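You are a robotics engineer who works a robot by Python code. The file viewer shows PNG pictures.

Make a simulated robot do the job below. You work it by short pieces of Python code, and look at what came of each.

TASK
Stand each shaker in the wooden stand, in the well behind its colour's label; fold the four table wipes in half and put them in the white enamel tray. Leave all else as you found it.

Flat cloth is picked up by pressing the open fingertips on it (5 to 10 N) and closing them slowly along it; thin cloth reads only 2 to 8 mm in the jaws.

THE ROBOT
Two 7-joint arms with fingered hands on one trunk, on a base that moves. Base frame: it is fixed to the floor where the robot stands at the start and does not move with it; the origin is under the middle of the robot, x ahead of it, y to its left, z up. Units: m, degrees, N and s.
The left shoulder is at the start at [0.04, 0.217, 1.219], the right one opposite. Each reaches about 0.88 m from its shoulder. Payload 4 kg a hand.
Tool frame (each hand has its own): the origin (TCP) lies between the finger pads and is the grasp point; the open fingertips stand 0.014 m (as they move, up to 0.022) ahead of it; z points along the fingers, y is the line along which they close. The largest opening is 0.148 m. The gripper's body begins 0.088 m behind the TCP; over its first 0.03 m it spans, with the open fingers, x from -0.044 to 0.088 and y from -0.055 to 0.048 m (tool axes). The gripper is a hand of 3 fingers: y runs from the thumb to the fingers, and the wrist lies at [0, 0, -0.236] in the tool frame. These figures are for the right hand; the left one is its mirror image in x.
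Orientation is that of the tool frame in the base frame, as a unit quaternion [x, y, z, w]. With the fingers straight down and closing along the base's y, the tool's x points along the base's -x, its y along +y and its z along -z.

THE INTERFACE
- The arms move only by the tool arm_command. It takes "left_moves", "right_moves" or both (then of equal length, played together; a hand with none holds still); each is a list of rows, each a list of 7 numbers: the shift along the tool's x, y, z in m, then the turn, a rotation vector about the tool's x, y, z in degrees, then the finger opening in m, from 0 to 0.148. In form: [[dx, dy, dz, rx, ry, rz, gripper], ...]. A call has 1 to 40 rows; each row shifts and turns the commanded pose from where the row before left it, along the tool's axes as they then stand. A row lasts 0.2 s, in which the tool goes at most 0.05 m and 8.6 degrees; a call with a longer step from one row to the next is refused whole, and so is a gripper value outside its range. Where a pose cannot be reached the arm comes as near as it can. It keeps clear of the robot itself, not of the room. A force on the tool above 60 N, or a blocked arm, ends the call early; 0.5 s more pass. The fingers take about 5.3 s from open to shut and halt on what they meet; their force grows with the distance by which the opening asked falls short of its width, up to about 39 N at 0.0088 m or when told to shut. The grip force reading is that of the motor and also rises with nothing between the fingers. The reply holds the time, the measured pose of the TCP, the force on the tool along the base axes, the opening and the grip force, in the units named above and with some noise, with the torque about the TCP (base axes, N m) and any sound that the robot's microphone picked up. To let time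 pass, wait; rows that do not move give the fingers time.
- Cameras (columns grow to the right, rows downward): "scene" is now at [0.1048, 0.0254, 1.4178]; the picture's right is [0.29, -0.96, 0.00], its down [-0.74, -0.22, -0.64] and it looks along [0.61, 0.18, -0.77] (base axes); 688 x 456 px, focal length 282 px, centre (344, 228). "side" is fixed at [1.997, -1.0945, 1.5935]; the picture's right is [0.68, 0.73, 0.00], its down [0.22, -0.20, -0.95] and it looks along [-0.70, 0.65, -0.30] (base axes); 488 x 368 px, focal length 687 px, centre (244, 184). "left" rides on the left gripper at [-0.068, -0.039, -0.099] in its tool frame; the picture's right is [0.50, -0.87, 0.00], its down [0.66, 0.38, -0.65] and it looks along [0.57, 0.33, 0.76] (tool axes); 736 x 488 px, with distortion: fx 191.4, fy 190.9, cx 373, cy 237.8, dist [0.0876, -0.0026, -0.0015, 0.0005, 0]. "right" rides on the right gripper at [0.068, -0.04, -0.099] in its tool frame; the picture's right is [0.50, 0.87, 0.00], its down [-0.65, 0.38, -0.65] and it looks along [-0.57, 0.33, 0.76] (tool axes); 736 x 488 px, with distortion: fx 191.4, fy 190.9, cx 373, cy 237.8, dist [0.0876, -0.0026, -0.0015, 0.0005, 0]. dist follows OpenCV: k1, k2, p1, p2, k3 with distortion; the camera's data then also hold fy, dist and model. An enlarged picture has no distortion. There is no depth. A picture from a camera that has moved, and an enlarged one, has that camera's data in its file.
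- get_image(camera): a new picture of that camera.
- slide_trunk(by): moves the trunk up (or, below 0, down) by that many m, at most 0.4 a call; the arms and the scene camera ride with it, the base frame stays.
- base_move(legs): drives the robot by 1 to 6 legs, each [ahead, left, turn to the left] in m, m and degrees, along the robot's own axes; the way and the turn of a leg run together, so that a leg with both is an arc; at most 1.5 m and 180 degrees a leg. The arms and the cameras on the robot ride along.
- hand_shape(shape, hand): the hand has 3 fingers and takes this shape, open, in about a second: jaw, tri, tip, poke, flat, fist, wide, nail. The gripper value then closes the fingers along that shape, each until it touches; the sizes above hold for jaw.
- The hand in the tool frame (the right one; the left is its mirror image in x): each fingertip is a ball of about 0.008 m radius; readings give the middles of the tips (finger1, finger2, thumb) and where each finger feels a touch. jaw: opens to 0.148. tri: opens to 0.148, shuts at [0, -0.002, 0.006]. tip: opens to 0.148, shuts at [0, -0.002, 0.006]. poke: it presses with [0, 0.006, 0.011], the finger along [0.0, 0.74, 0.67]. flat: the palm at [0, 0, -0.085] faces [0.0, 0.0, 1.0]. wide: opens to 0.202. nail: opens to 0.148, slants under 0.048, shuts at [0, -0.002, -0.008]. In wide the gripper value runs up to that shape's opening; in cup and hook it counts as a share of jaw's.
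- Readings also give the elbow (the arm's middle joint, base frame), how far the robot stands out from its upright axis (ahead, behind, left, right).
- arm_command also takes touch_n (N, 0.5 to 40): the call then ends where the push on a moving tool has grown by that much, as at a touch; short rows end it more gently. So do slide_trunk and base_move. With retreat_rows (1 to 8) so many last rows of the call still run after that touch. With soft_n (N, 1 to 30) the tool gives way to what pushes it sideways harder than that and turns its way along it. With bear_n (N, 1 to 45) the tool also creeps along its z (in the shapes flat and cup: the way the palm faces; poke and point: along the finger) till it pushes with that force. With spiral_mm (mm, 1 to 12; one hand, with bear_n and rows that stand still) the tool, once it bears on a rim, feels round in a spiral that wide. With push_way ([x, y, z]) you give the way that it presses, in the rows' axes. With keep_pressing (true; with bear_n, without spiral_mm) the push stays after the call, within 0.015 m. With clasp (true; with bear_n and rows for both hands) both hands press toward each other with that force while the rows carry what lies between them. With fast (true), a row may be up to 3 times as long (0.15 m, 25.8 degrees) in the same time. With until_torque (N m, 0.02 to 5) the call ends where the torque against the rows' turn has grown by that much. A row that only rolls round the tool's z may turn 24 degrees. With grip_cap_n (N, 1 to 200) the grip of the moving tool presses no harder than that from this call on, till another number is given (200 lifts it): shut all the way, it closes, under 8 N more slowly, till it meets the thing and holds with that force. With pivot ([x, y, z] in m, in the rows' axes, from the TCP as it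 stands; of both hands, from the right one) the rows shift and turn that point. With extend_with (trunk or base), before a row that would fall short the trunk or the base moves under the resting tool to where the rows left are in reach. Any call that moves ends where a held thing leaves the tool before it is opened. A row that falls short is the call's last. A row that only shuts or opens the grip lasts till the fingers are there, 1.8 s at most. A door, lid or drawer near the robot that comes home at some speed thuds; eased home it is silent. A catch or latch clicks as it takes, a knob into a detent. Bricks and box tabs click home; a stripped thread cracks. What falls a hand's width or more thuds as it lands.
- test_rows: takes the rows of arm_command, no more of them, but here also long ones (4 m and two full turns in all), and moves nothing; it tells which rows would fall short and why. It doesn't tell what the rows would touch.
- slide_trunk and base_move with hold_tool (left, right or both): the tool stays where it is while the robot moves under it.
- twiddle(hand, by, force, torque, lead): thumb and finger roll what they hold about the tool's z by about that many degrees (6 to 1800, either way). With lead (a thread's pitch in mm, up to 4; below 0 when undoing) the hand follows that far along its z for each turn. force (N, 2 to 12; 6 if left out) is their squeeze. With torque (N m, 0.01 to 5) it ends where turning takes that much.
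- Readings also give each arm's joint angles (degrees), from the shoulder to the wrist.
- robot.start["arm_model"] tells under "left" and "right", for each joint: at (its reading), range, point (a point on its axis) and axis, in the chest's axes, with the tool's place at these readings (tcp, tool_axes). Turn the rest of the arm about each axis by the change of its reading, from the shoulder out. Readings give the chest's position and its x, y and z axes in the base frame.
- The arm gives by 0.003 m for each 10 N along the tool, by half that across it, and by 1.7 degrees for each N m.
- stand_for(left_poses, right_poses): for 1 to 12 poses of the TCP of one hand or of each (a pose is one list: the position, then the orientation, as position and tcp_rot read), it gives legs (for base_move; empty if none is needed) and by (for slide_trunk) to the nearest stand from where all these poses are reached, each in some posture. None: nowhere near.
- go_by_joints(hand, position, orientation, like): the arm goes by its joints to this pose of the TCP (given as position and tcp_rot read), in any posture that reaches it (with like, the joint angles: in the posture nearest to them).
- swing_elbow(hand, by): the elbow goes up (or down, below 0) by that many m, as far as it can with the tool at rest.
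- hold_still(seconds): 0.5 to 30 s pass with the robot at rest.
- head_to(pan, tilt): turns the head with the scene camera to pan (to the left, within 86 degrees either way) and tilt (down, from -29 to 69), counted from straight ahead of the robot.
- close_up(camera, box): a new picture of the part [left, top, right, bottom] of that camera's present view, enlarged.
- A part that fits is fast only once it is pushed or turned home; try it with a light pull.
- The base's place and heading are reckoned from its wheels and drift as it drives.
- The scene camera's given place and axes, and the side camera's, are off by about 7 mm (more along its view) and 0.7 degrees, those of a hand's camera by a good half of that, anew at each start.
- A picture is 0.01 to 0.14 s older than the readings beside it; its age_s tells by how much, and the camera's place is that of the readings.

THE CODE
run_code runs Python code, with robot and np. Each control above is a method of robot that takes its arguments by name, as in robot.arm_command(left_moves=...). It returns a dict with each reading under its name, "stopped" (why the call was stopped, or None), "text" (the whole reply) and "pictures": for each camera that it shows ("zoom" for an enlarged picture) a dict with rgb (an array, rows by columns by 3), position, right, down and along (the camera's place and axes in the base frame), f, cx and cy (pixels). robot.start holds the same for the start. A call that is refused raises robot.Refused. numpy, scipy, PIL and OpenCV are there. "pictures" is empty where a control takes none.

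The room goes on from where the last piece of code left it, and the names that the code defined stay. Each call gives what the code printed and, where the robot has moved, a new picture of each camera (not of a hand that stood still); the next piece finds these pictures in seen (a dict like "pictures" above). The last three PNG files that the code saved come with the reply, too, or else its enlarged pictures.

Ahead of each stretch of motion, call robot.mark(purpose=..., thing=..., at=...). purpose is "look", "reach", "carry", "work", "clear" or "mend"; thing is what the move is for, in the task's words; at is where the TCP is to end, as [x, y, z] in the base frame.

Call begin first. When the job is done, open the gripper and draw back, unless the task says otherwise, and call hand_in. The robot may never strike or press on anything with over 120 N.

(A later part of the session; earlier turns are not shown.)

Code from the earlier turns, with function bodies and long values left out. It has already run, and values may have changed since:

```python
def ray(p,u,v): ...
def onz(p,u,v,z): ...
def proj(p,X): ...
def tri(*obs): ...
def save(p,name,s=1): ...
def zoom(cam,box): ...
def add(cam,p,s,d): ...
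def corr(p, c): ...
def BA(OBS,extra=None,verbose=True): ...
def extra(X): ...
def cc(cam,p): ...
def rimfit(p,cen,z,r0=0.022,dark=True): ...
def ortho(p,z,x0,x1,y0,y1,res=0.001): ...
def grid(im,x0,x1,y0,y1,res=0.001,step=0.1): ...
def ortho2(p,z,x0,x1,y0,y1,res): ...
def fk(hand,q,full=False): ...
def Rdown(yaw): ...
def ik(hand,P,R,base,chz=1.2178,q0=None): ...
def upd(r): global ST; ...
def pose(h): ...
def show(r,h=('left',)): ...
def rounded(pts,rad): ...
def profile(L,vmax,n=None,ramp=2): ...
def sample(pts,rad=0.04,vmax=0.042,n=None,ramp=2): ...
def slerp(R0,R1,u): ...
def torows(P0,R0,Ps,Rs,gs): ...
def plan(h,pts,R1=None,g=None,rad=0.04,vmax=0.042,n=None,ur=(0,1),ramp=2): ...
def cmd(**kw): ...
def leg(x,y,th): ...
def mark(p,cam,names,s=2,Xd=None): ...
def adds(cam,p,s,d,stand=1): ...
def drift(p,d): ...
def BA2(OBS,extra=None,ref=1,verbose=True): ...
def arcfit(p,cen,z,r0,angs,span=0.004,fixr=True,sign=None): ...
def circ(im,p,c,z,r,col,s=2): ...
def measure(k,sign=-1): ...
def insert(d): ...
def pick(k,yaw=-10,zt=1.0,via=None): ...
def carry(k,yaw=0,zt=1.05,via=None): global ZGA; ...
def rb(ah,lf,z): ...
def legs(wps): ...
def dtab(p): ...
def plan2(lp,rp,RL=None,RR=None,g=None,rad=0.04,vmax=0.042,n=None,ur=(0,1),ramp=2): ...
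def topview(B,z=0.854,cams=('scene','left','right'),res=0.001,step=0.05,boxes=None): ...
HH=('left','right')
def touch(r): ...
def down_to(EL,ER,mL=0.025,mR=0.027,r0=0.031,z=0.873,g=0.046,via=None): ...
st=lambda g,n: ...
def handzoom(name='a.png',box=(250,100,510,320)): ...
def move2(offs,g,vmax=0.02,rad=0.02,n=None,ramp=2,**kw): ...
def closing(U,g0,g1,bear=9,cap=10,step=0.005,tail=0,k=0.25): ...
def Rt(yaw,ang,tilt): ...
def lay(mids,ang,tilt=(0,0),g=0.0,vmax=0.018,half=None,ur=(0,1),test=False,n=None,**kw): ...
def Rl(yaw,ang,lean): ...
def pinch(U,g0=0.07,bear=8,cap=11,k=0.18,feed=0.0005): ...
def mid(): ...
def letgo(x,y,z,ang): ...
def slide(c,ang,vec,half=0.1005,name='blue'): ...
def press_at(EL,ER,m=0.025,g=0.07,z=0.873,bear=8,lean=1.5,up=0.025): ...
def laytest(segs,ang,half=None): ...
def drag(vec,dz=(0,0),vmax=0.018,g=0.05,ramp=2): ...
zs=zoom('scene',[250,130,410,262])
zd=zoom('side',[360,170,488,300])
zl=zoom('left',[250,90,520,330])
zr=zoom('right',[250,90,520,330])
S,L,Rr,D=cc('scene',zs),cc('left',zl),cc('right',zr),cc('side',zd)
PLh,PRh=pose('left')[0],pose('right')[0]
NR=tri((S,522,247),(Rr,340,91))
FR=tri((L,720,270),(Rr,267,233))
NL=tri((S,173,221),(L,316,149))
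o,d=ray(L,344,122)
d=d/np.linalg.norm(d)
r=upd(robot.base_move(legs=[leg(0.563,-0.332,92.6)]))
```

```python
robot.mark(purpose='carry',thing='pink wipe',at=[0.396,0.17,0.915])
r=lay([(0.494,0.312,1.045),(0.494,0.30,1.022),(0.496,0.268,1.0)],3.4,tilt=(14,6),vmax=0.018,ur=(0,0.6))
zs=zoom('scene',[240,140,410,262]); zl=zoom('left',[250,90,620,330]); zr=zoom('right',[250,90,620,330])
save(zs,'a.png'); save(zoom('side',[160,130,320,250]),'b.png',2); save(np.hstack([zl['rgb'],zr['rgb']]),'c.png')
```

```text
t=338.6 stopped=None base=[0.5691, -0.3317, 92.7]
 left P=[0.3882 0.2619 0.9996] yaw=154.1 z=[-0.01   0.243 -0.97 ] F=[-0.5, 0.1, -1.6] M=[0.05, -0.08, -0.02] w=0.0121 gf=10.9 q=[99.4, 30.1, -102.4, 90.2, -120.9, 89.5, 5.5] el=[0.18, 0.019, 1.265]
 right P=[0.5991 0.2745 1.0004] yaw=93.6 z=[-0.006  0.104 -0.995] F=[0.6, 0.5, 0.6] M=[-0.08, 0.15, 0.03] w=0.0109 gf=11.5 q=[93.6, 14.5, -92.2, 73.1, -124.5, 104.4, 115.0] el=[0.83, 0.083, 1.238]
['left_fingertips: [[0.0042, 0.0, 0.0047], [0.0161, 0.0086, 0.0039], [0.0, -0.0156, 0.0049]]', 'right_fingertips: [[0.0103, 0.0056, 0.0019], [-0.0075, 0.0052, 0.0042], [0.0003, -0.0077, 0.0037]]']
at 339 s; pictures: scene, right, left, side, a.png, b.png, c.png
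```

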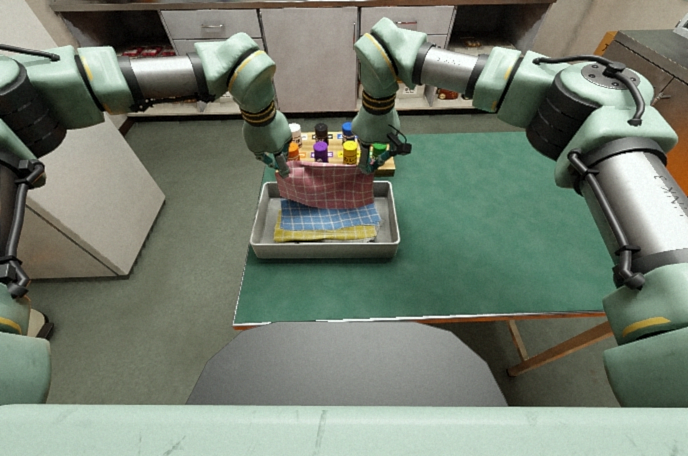

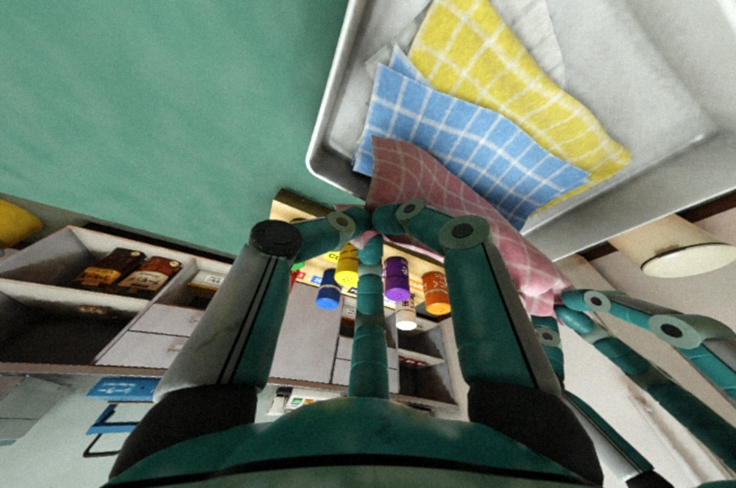

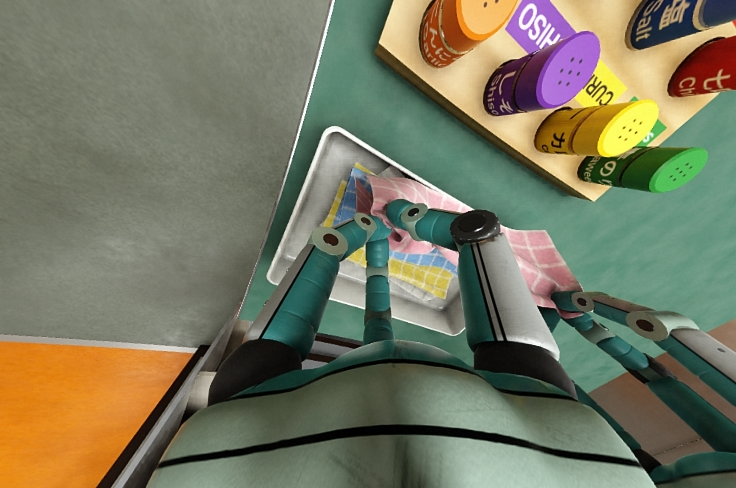

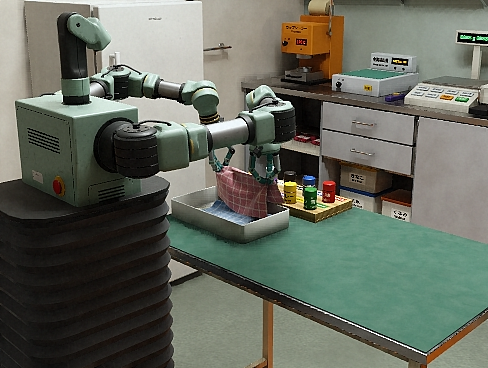

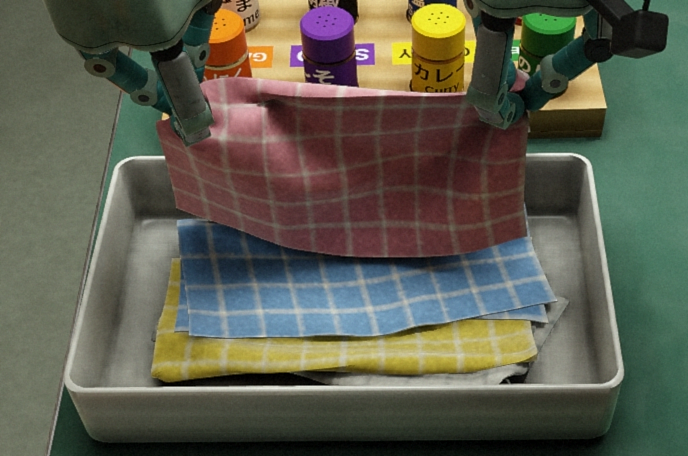

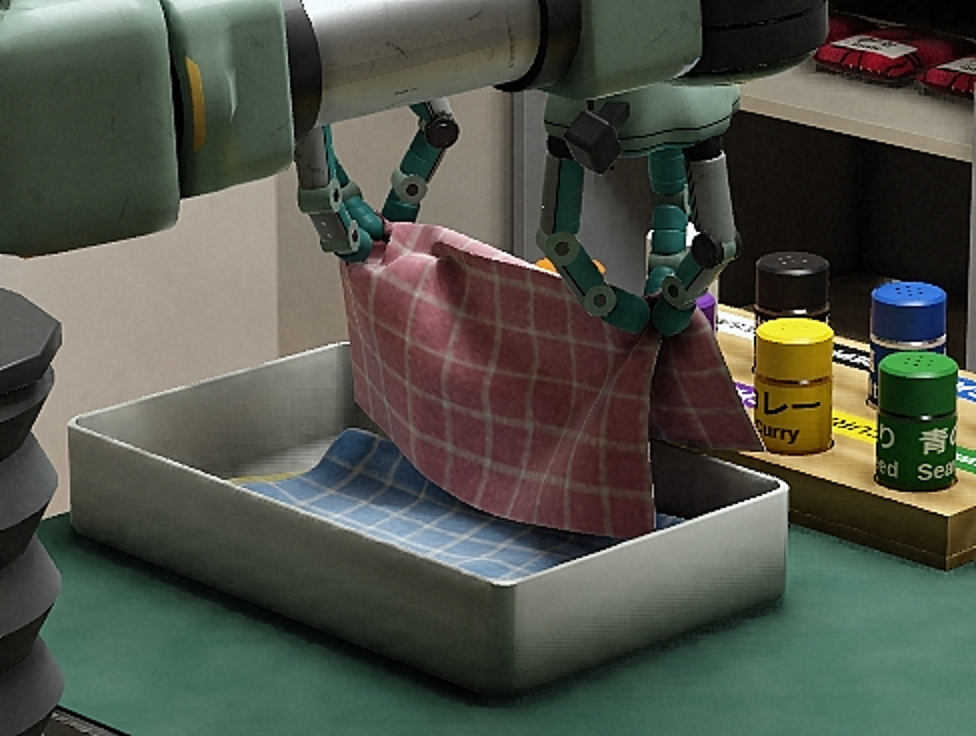

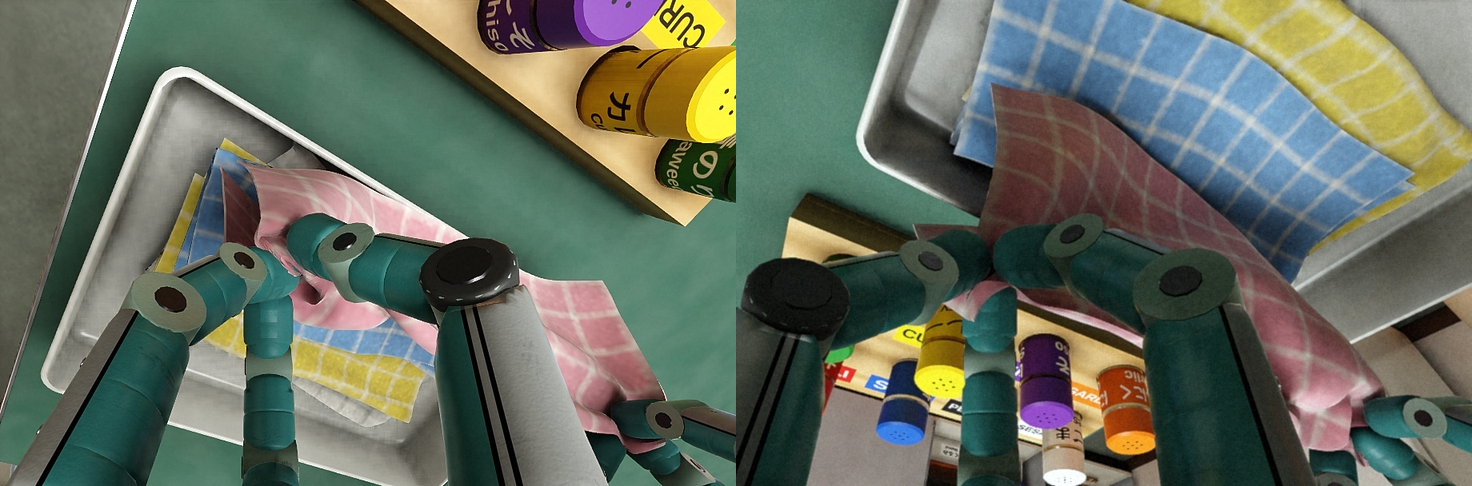

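```python
S,L,Rr=cc('scene',zs),cc('left',zl),cc('right',zr)
hem=np.array([(993,84),(1040,92),(1080,104),(1120,130),(1170,180),(1230,225),(1290,283)],float)-[736,0]
dense=np.vstack([np.linspace(hem[i],hem[i+1],40) for i in range(len(hem)-1)])
for uv in [(525,236),(480,250),(430,256),(380,257),(330,254),(280,245),(230,228)]:
    best=min(((tri((S,*uv),(Rr,*p))) for p in dense),key=lambda t:t[1][0]); print(uv,best)
print('NL',tri((S,177,206),(L,222,167)))
print('FR',tri((L,601,281),(Rr,915-736,225)))
pr=Rr
print('blue far R',tri((S,530,237),(Rr,955-736,153)),'blue far L',tri((S,177,220),(L,218,150)))
print('blue near R',tri((S,556,300),(Rr,993-736,0)))
```

```text
(525, 236) (array([0.6139, 0.2635, 0.8857]), [0.0008, 0.0008])
(480, 250) (array([0.5843, 0.2529, 0.881 ]), [0.0, 0.0])
(430, 256) (array([0.5503, 0.2479, 0.8785]), [0.0001, 0.0001])
(380, 257) (array([0.5155, 0.2519, 0.8712]), [0.0001, 0.0001])
(330, 254) (array([0.4805, 0.2538, 0.8703]), [0.0001, 0.0001])
(280, 245) (array([0.4469, 0.2512, 0.8807]), [0.0002, 0.0002])
(230, 228) (array([0.4145, 0.2518, 0.8947]), [0.0002, 0.0002])
NL (array([0.373 , 0.2699, 0.8949]), [0.0017, 0.0017])
FR (array([0.6127, 0.3372, 0.9128]), [0.001, 0.001])
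blue far R (array([0.6139, 0.3247, 0.8293]), [0.0125, 0.0125]) blue far L (array([0.3689, 0.274 , 0.8765]), [0.0017, 0.0017])
blue near R (array([0.6341, 0.2423, 0.8457]), [0.0054, 0.0054])
at 339 s; pictures: none, as the robot has not moved
```

```python
r=lay([(0.495,0.278,1.02),(0.494,0.312,1.022),(0.4945,0.295,0.999),(0.497,0.245,0.972)],3.4,tilt=(14,6),vmax=0.014)
zs=zoom('scene',[240,140,410,262]); zl=zoom('left',[250,90,620,330]); zr=zoom('right',[250,90,620,330])
save(zs,'a.png'); save(zoom('side',[160,130,320,250]),'b.png',2); save(np.hstack([zl['rgb'],zr['rgb']]),'c.png')
```

```text
t=341.7 stopped=None base=[0.5691, -0.3317, 92.7]
 left P=[0.3916 0.2387 0.9723] yaw=154.1 z=[-0.01   0.243 -0.97 ] F=[0.2, 0.6, -1.4] M=[-0.03, 0.04, 0.01] w=0.0121 gf=11.0 q=[97.1, 31.7, -103.1, 96.5, -124.2, 88.0, 11.5] el=[0.17, 0.016, 1.25]
 right P=[0.602  0.251  0.9719] yaw=93.3 z=[-0.003  0.104 -0.995] F=[-0.1, 0.4, 0.8] M=[-0.05, 0.02, 0.01] w=0.0109 gf=11.1 q=[90.7, 17.0, -92.5, 80.7, -126.7, 102.7, 121.6] el=[0.846, 0.081, 1.22]
['left_fingertips: [[0.0042, 0.0, 0.0047], [0.0161, 0.0086, 0.0039], [0.0, -0.0156, 0.0049]]', 'right_fingertips: [[0.0103, 0.0056, 0.0019], [-0.0075, 0.0052, 0.0042], [0.0003, -0.0077, 0.0037]]']
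at 342 s; pictures: scene, right, left, side, a.png, b.png, c.png
```

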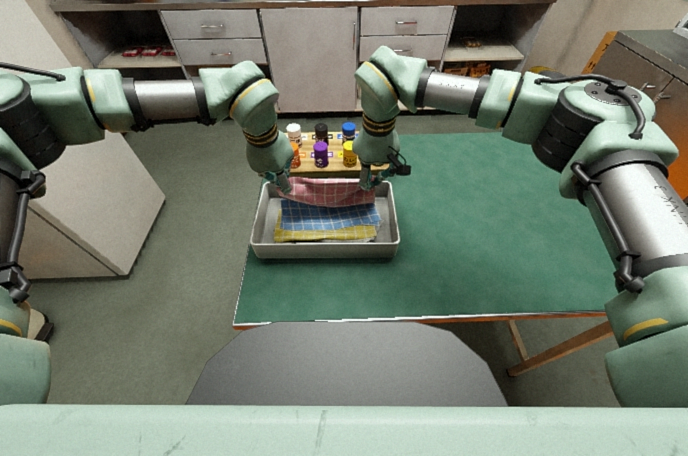

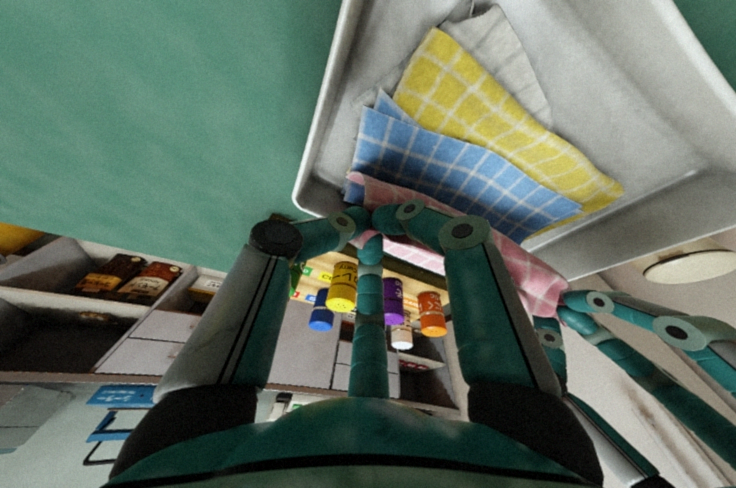

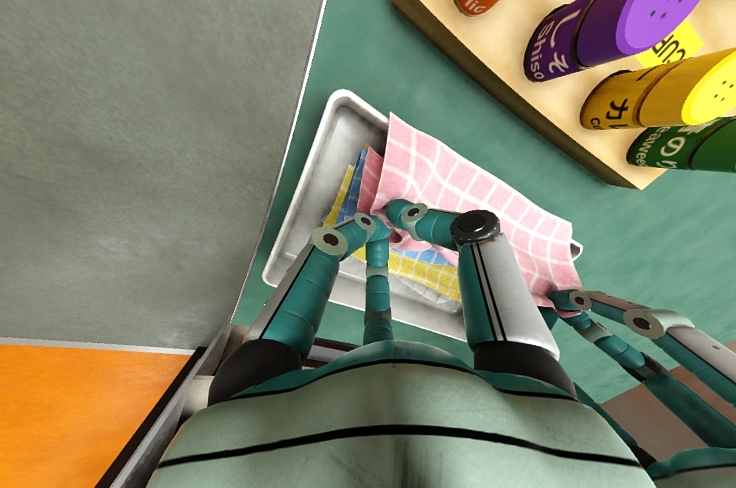

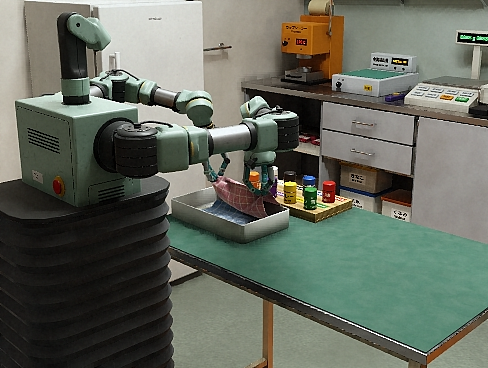

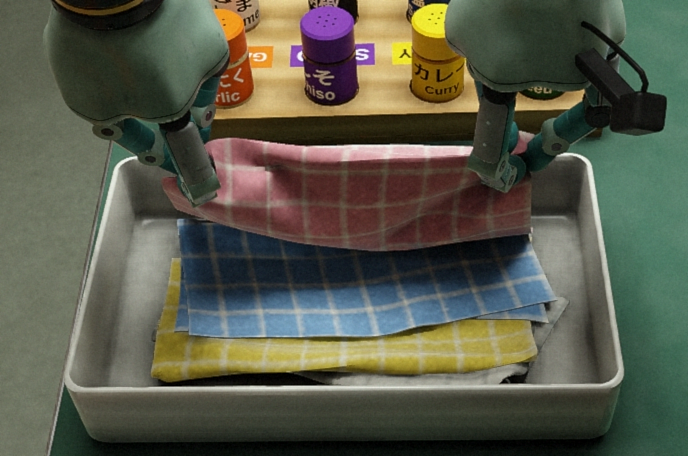

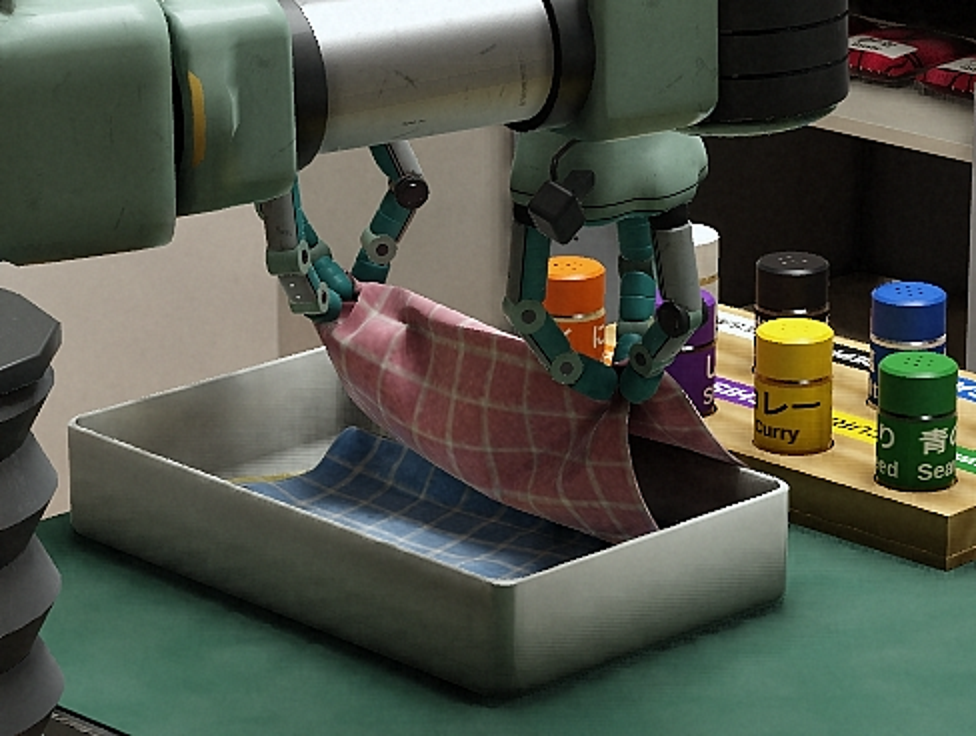

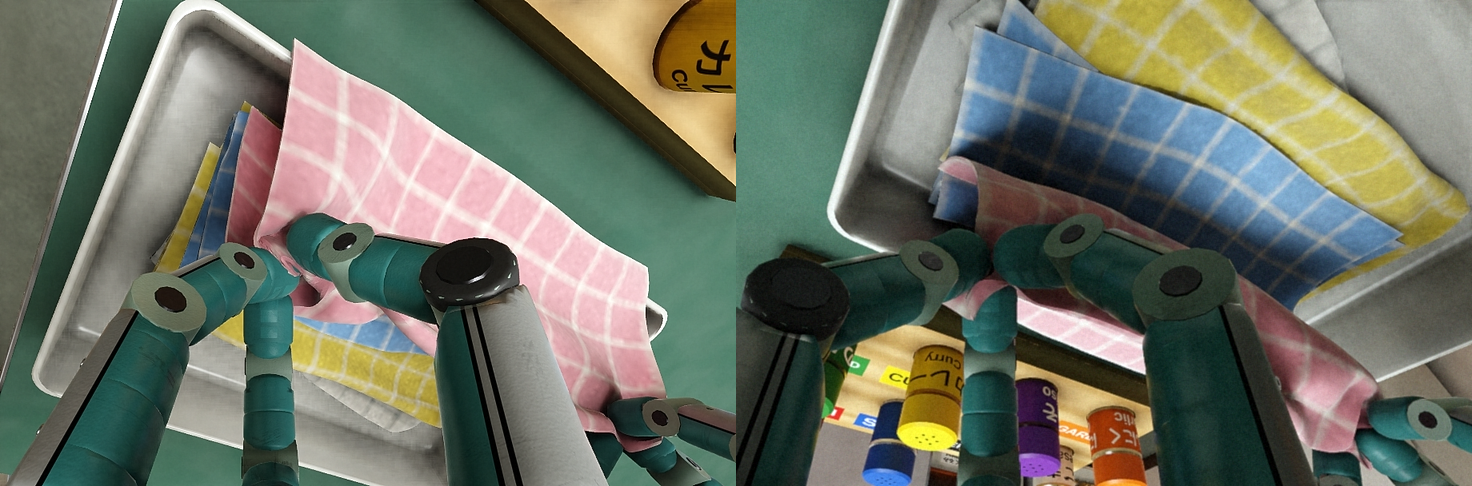

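```python
zs=zoom('scene',[240,140,410,262]); zl=zoom('left',[250,90,620,330]); zr=zoom('right',[250,90,620,330])
S,L,Rr=cc('scene',zs),cc('left',zl),cc('right',zr)
PLh,PRh=pose('left')[0],pose('right')[0]; print(PLh,PRh)
for n,(c,u,v,z,P) in {'upper L':(L,295,38,0.915,PLh),'upper R':(L,648,266,0.915,PRh),'lower L':(L,252,106,0.88,PLh),'lower R':(Rr,937-736,168,0.88,PRh)}.items():
    X=onz(c,u,v,z); print(n,X,X-P,np.linalg.norm((X-P)[1:]).round(4))
save(np.hstack([zl['rgb'],zr['rgb']]),'c.png')
```

```text
[0.3916 0.2387 0.9723] [0.602  0.251  0.9719]
upper L [0.3682 0.3067 0.915 ] [-0.0234  0.068  -0.0573] 0.089
upper R [0.5927 0.3281 0.915 ] [-0.0093  0.0771 -0.0569] 0.0958
lower L [0.3712 0.2792 0.88  ] [-0.0204  0.0405 -0.0923] 0.1008
lower R [0.6215 0.2803 0.88  ] [ 0.0195  0.0293 -0.0919] 0.0965
at 342 s; pictures: c.png
```

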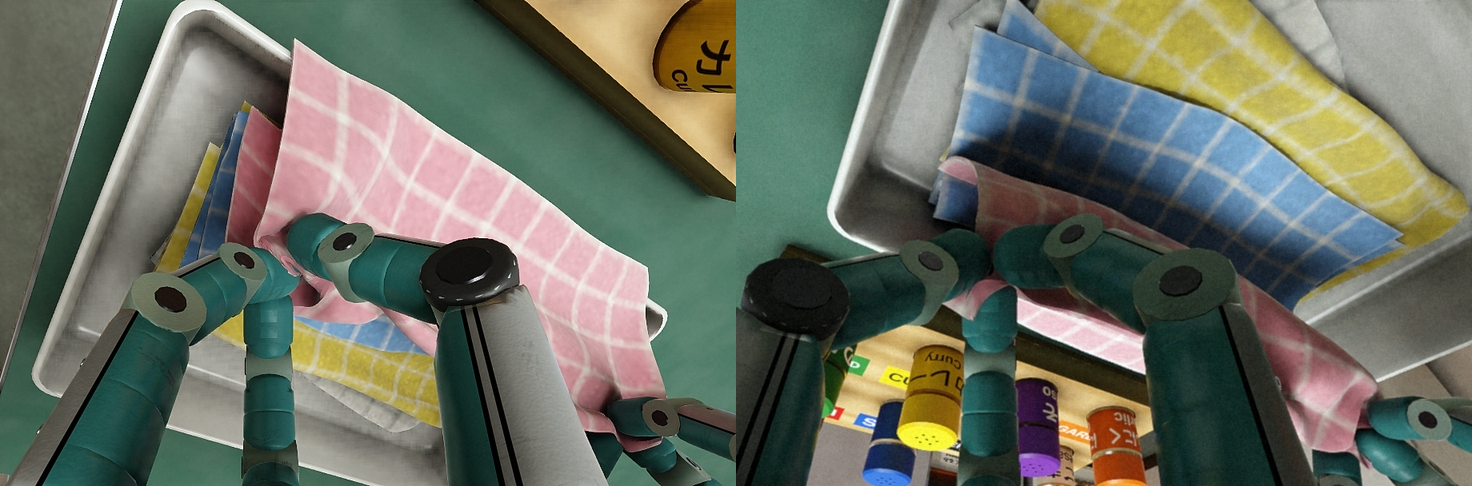

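```python
r=lay([(0.499,0.222,0.945),(0.5,0.209,0.922),(0.5005,0.196,0.911)],1.2,tilt=(11,10),vmax=0.011,touch_n=5)
zs=zoom('scene',[240,150,410,272]); zl=zoom('left',[250,60,620,330]); zr=zoom('right',[250,90,620,330])
save(zs,'a.png'); save(topview((0.32,0.70,0.10,0.35),z=0.885,cams=('left','scene'),res=0.00055),'b.png'); save(np.hstack([zl['rgb'],zr['rgb']]),'c.png')
```

```text
t=345.6 stopped=None base=[0.5691, -0.3318, 92.7]
 left P=[0.3947 0.1932 0.911 ] yaw=151.9 z=[-0.012  0.186 -0.982] F=[-0.6, 0.3, -1.2] M=[0.0, -0.12, -0.02] w=0.0121 gf=10.9 q=[91.3, 33.2, -105.2, 103.1, -128.2, 85.8, 16.8] el=[0.162, 0.0119, 1.216]
 right P=[0.6066 0.1983 0.9113] yaw=91.3 z=[-0.006  0.171 -0.985] F=[-0.2, 1.0, 0.8] M=[-0.18, 0.01, 0.01] w=0.0109 gf=10.7 q=[83.7, 21.6, -93.9, 97.9, -137.1, 99.2, 138.9] el=[0.875, 0.073, 1.176]
['left_fingertips: [[0.0042, 0.0, 0.0047], [0.0161, 0.0086, 0.0039], [0.0, -0.0156, 0.0049]]', 'right_fingertips: [[0.0103, 0.0056, 0.0019], [-0.0075, 0.0052, 0.0042], [0.0003, -0.0077, 0.0037]]']
at 346 s; pictures: scene, right, left, side, a.png, b.png, c.png
```

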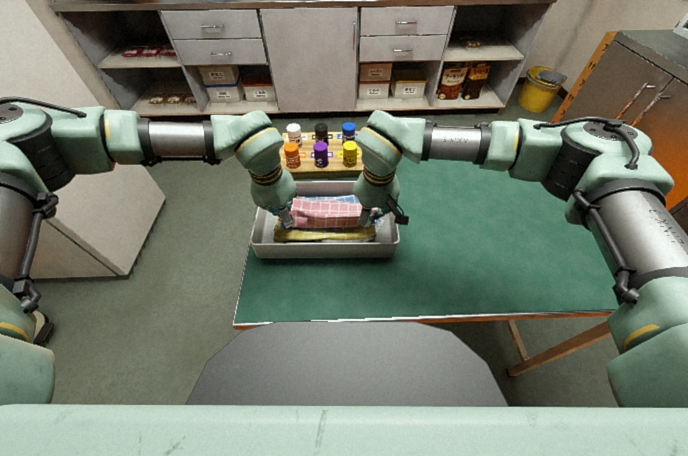

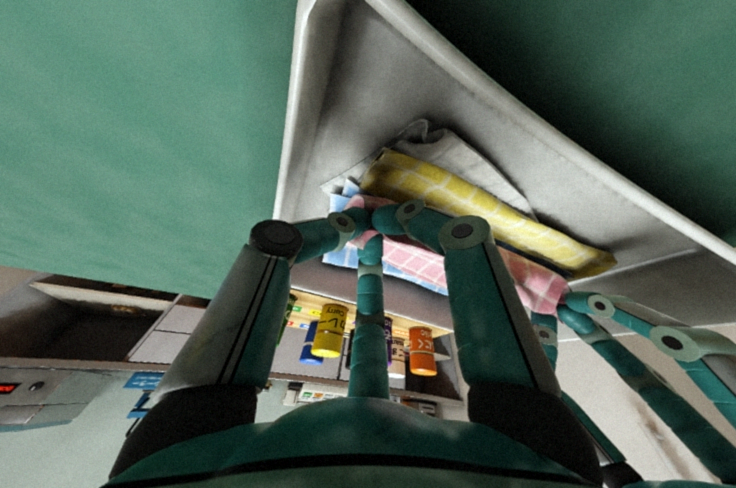

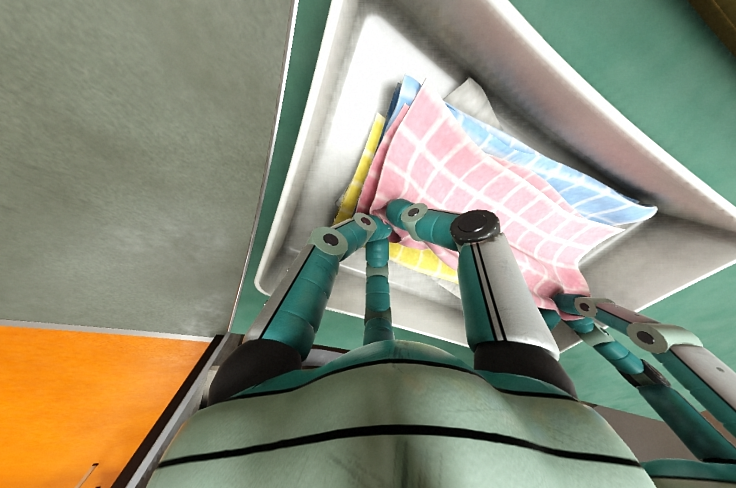

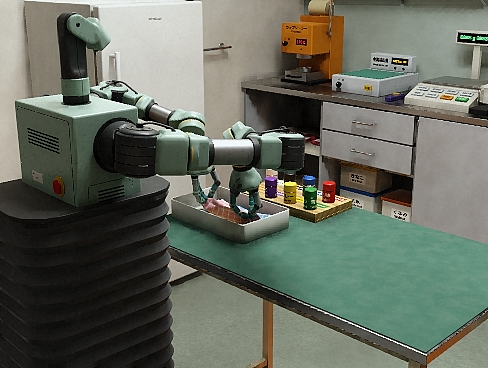

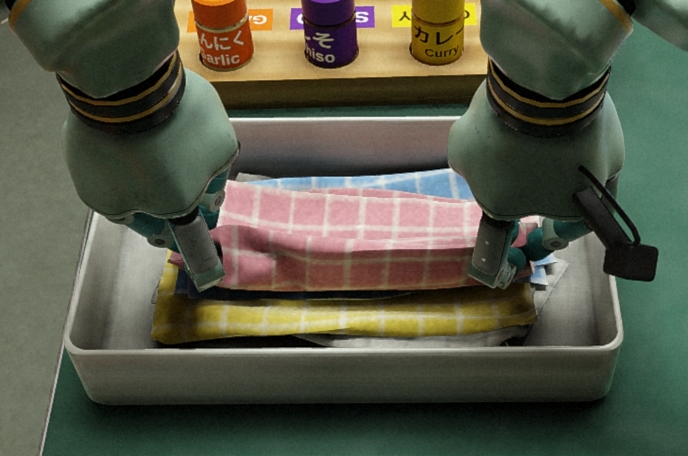

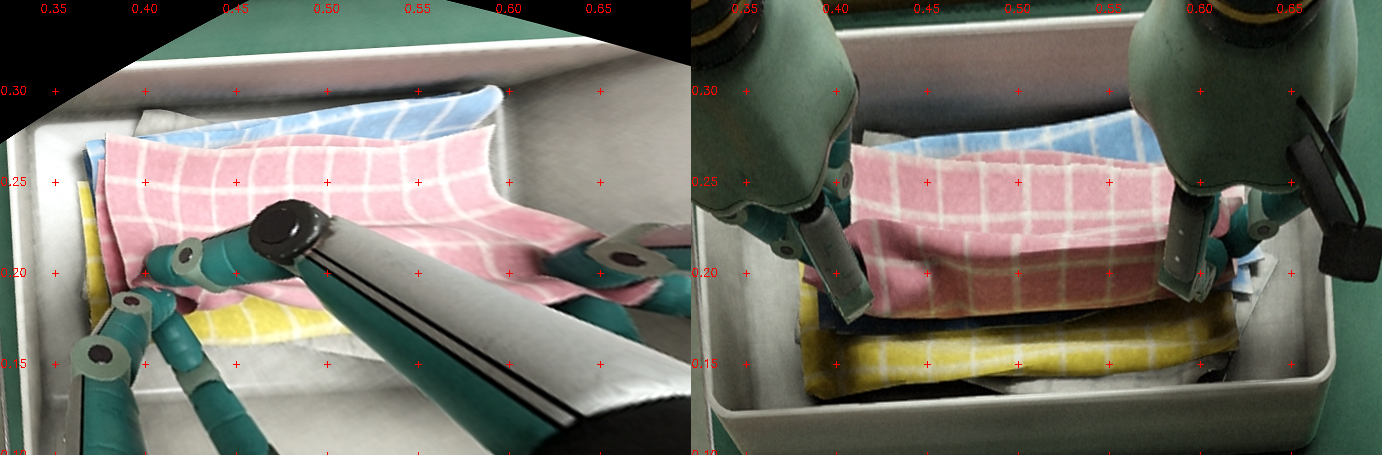

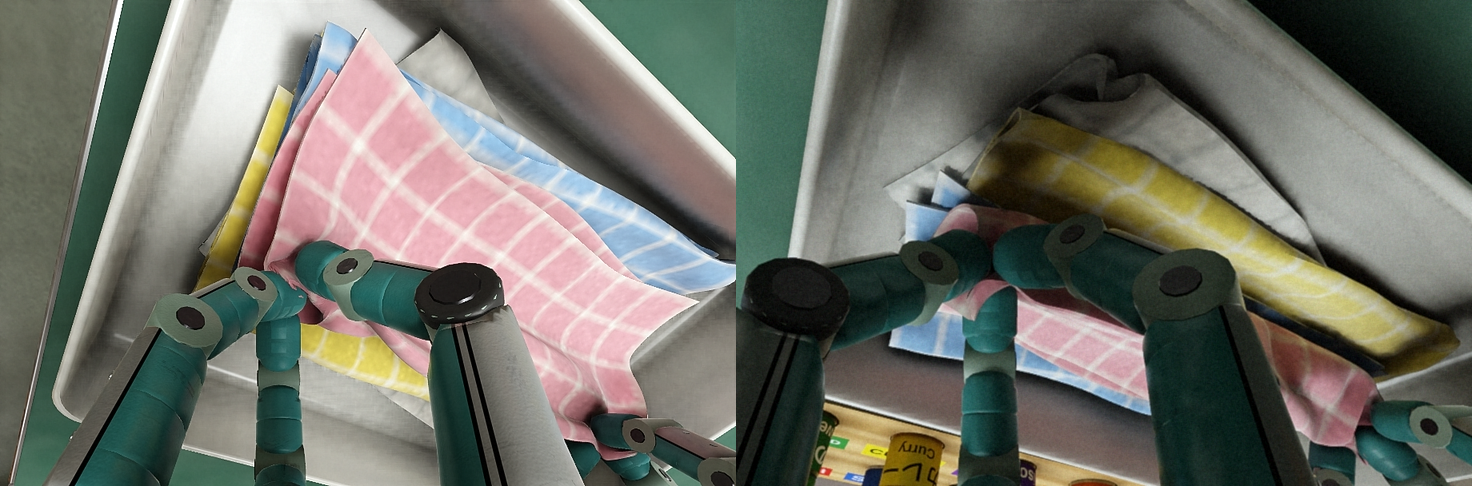

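```python
HELD='pink'
r=letgo(0.501,0.186,0.909,1.4)
zs=zoom('scene',[240,150,410,272]); zl=zoom('left',[250,60,620,330]); zr=zoom('right',[250,90,620,330])
save(zs,'a.png'); save(np.hstack([zl['rgb'],zr['rgb']]),'c.png')
```

```text
t=346.4 stopped=None base=[0.5691, -0.3318, 92.7]
 left P=[0.3952 0.1839 0.9093] yaw=151.8 z=[-0.002  0.179 -0.984] F=[-0.1, 0.3, -0.9] M=[-0.02, -0.02, 0.0] w=0.0121 gf=10.6 q=[90.9, 34.0, -105.1, 104.8, -128.3, 85.8, 17.7] el=[0.158, 0.01, 1.214]
 right P=[0.6067 0.1884 0.9086] yaw=91.3 z=[-0.006  0.179 -0.984] F=[0.7, 0.2, 0.0] M=[-0.01, 0.16, 0.02] w=0.0109 gf=10.9 q=[83.3, 22.1, -94.2, 100.6, -138.5, 99.6, 141.0] el=[0.878, 0.072, 1.174]
['left_fingertips: [[0.0042, 0.0, 0.0047], [0.0161, 0.0086, 0.0039], [0.0, -0.0156, 0.0049]]', 'right_fingertips: [[0.0103, 0.0056, 0.0019], [-0.0075, 0.0052, 0.0042], [0.0003, -0.0077, 0.0037]]']
t=347.5 stopped=None base=[0.5691, -0.3318, 92.7]
 left P=[0.3954 0.184  0.9091] yaw=151.8 z=[-0.002  0.177 -0.984] F=[-0.3, 0.5, -0.8] M=[-0.06, -0.02, 0.0] w=0.0347 gf=0.1 q=[90.9, 34.0, -105.1, 104.8, -128.2, 85.8, 17.7] el=[0.158, 0.01, 1.214]
 right P=[0.6069 0.1886 0.9084] yaw=91.3 z=[-0.006  0.176 -0.984] F=[0.8, 0.4, 0.1] M=[-0.05, 0.15, 0.04] w=0.0343 gf=0.0 q=[83.3, 22.1, -94.2, 100.5, -138.4, 99.6, 141.0] el=[0.878, 0.072, 1.174]
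at 348 s; pictures: scene, right, left, side, a.png, c.png
```

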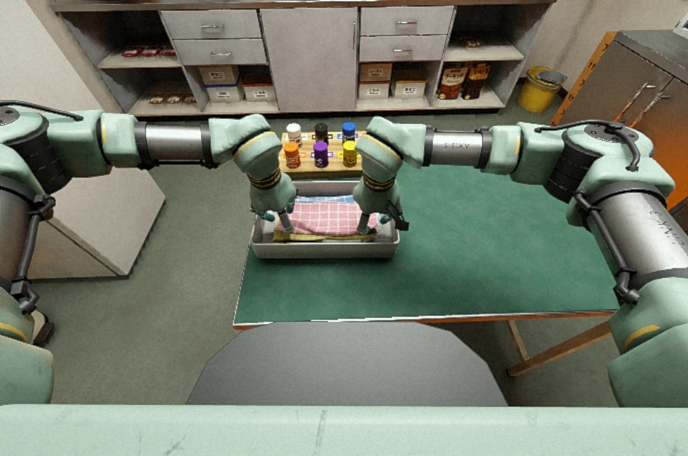

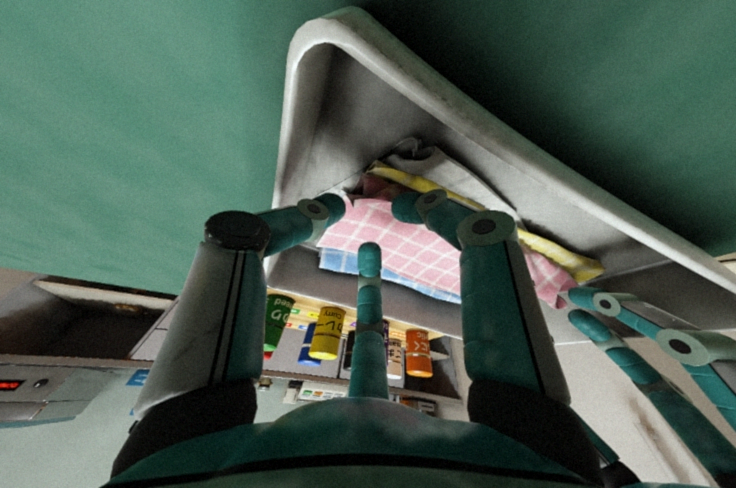

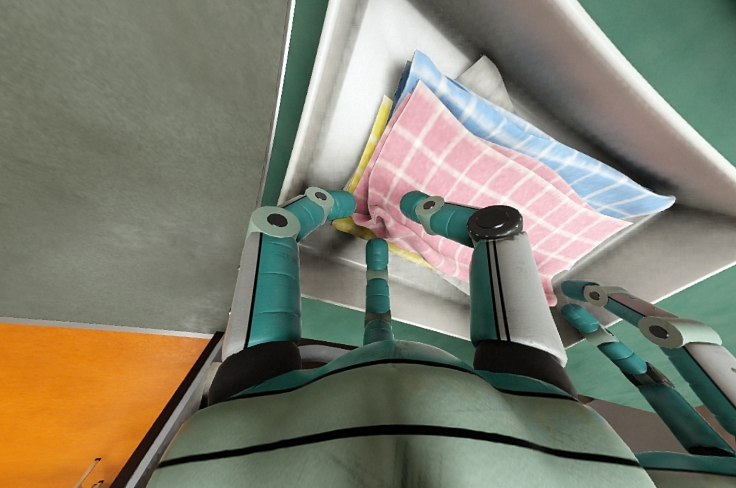

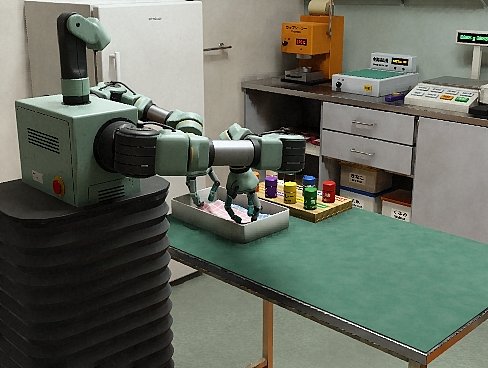

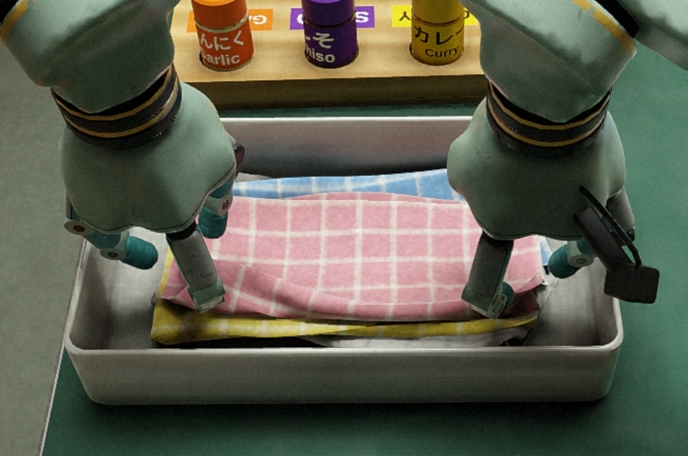

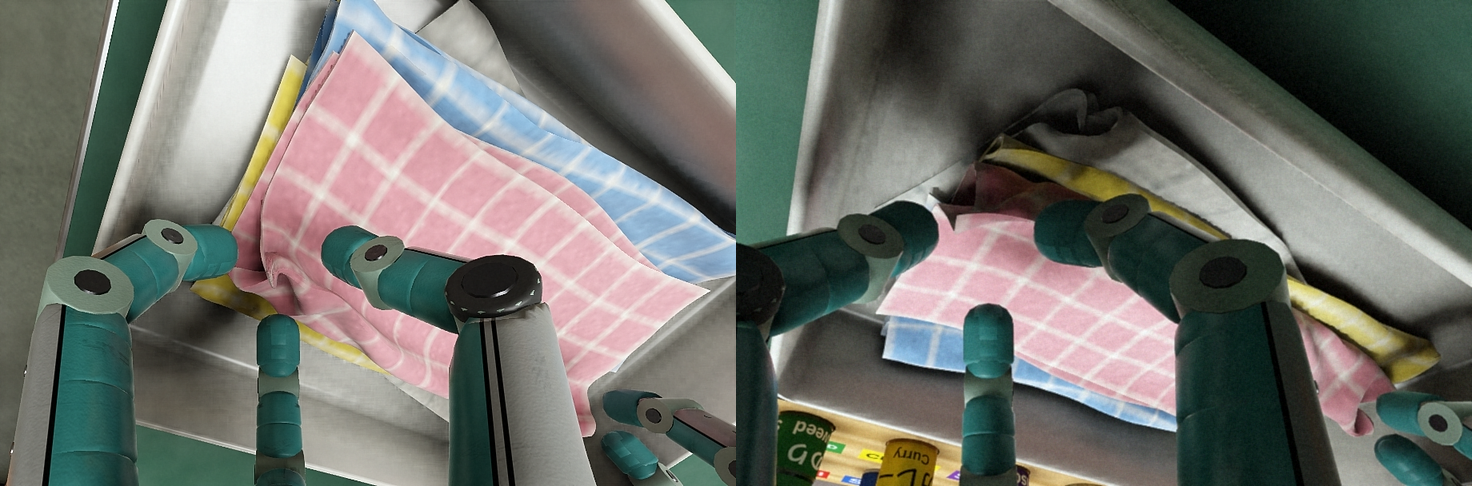

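```python
u=np.array([np.cos(np.radians(2.7)),np.sin(np.radians(2.7)),0]); Mf=np.array([0.515,0.13,1.04])
PLc,PRc=pose('left')[0],pose('right')[0]
robot.mark(purpose='clear',thing='pink wipe',at=[float(v) for v in Mf-u*0.17])
a,b=plan2([PLc+[0,0,0.065],Mf-u*0.17],[PRc+[0,0,0.065],Mf+u*0.17],Rt(150,2.7,5),Rt(90,2.7,5),g=lambda t:0.034 if t<0.2 else 0.085,rad=0.03,vmax=0.018,ur=(0.3,1))
t=robot.test_rows(left_moves=a,right_moves=b)['text']; print(len(a),t)
if t.startswith('every'):
    r=cmd(left_moves=a,right_moves=b); show(r,HH); touch(r)
    save(topview((0.31,0.70,0.08,0.36),z=0.885,cams=('scene','left'),res=0.00055),'a.png')
    save(zoom('scene',[245,170,405,270]),'b.png',1.6)
    save(zoom('scene',[265,112,405,185]),'c.png',1.6)
```

```text
12 every row is in reach
left fingertips at the last pose, as now bent (base frame): [[0.319, 0.12, 1.033], [0.358, 0.101, 1.032], [0.357, 0.145, 1.035]]
right fingertips at the last pose, as now bent (base frame): [[0.672, 0.116, 1.032], [0.67, 0.16, 1.036], [0.709, 0.139, 1.034]]
t=350.3 stopped=None base=[0.5691, -0.3317, 92.7]
 left P=[0.3455 0.1215 1.0399] yaw=152.6 z=[-0.002  0.091 -0.996] F=[-0.2, 0.7, -0.4] M=[-0.09, -0.01, 0.0] w=0.0842 gf=0.0 q=[107.3, 44.7, -101.7, 115.8, -114.9, 100.3, 8.7] el=[0.104, -0.043, 1.294]
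 right P=[0.684  0.1374 1.0406] yaw=92.5 z=[-0.005  0.087 -0.996] F=[1.1, 0.4, -0.7] M=[-0.06, 0.18, 0.0] w=0.0846 gf=0.0 q=[97.6, 35.1, -88.3, 113.8, -123.8, 112.4, 132.3] el=[0.955, 0.042, 1.259]
['left_fingertips: [[-0.0442, 0.0253, 0.0059], [0.0441, 0.025, 0.0059], [-0.0006, -0.0512, 0.0063]]', 'right_fingertips: [[0.0428, 0.0247, 0.006], [-0.0427, 0.0249, 0.006], [-0.0002, -0.05, 0.0064]]']
at 350 s; pictures: scene, right, left, side, a.png, b.png, c.png
```

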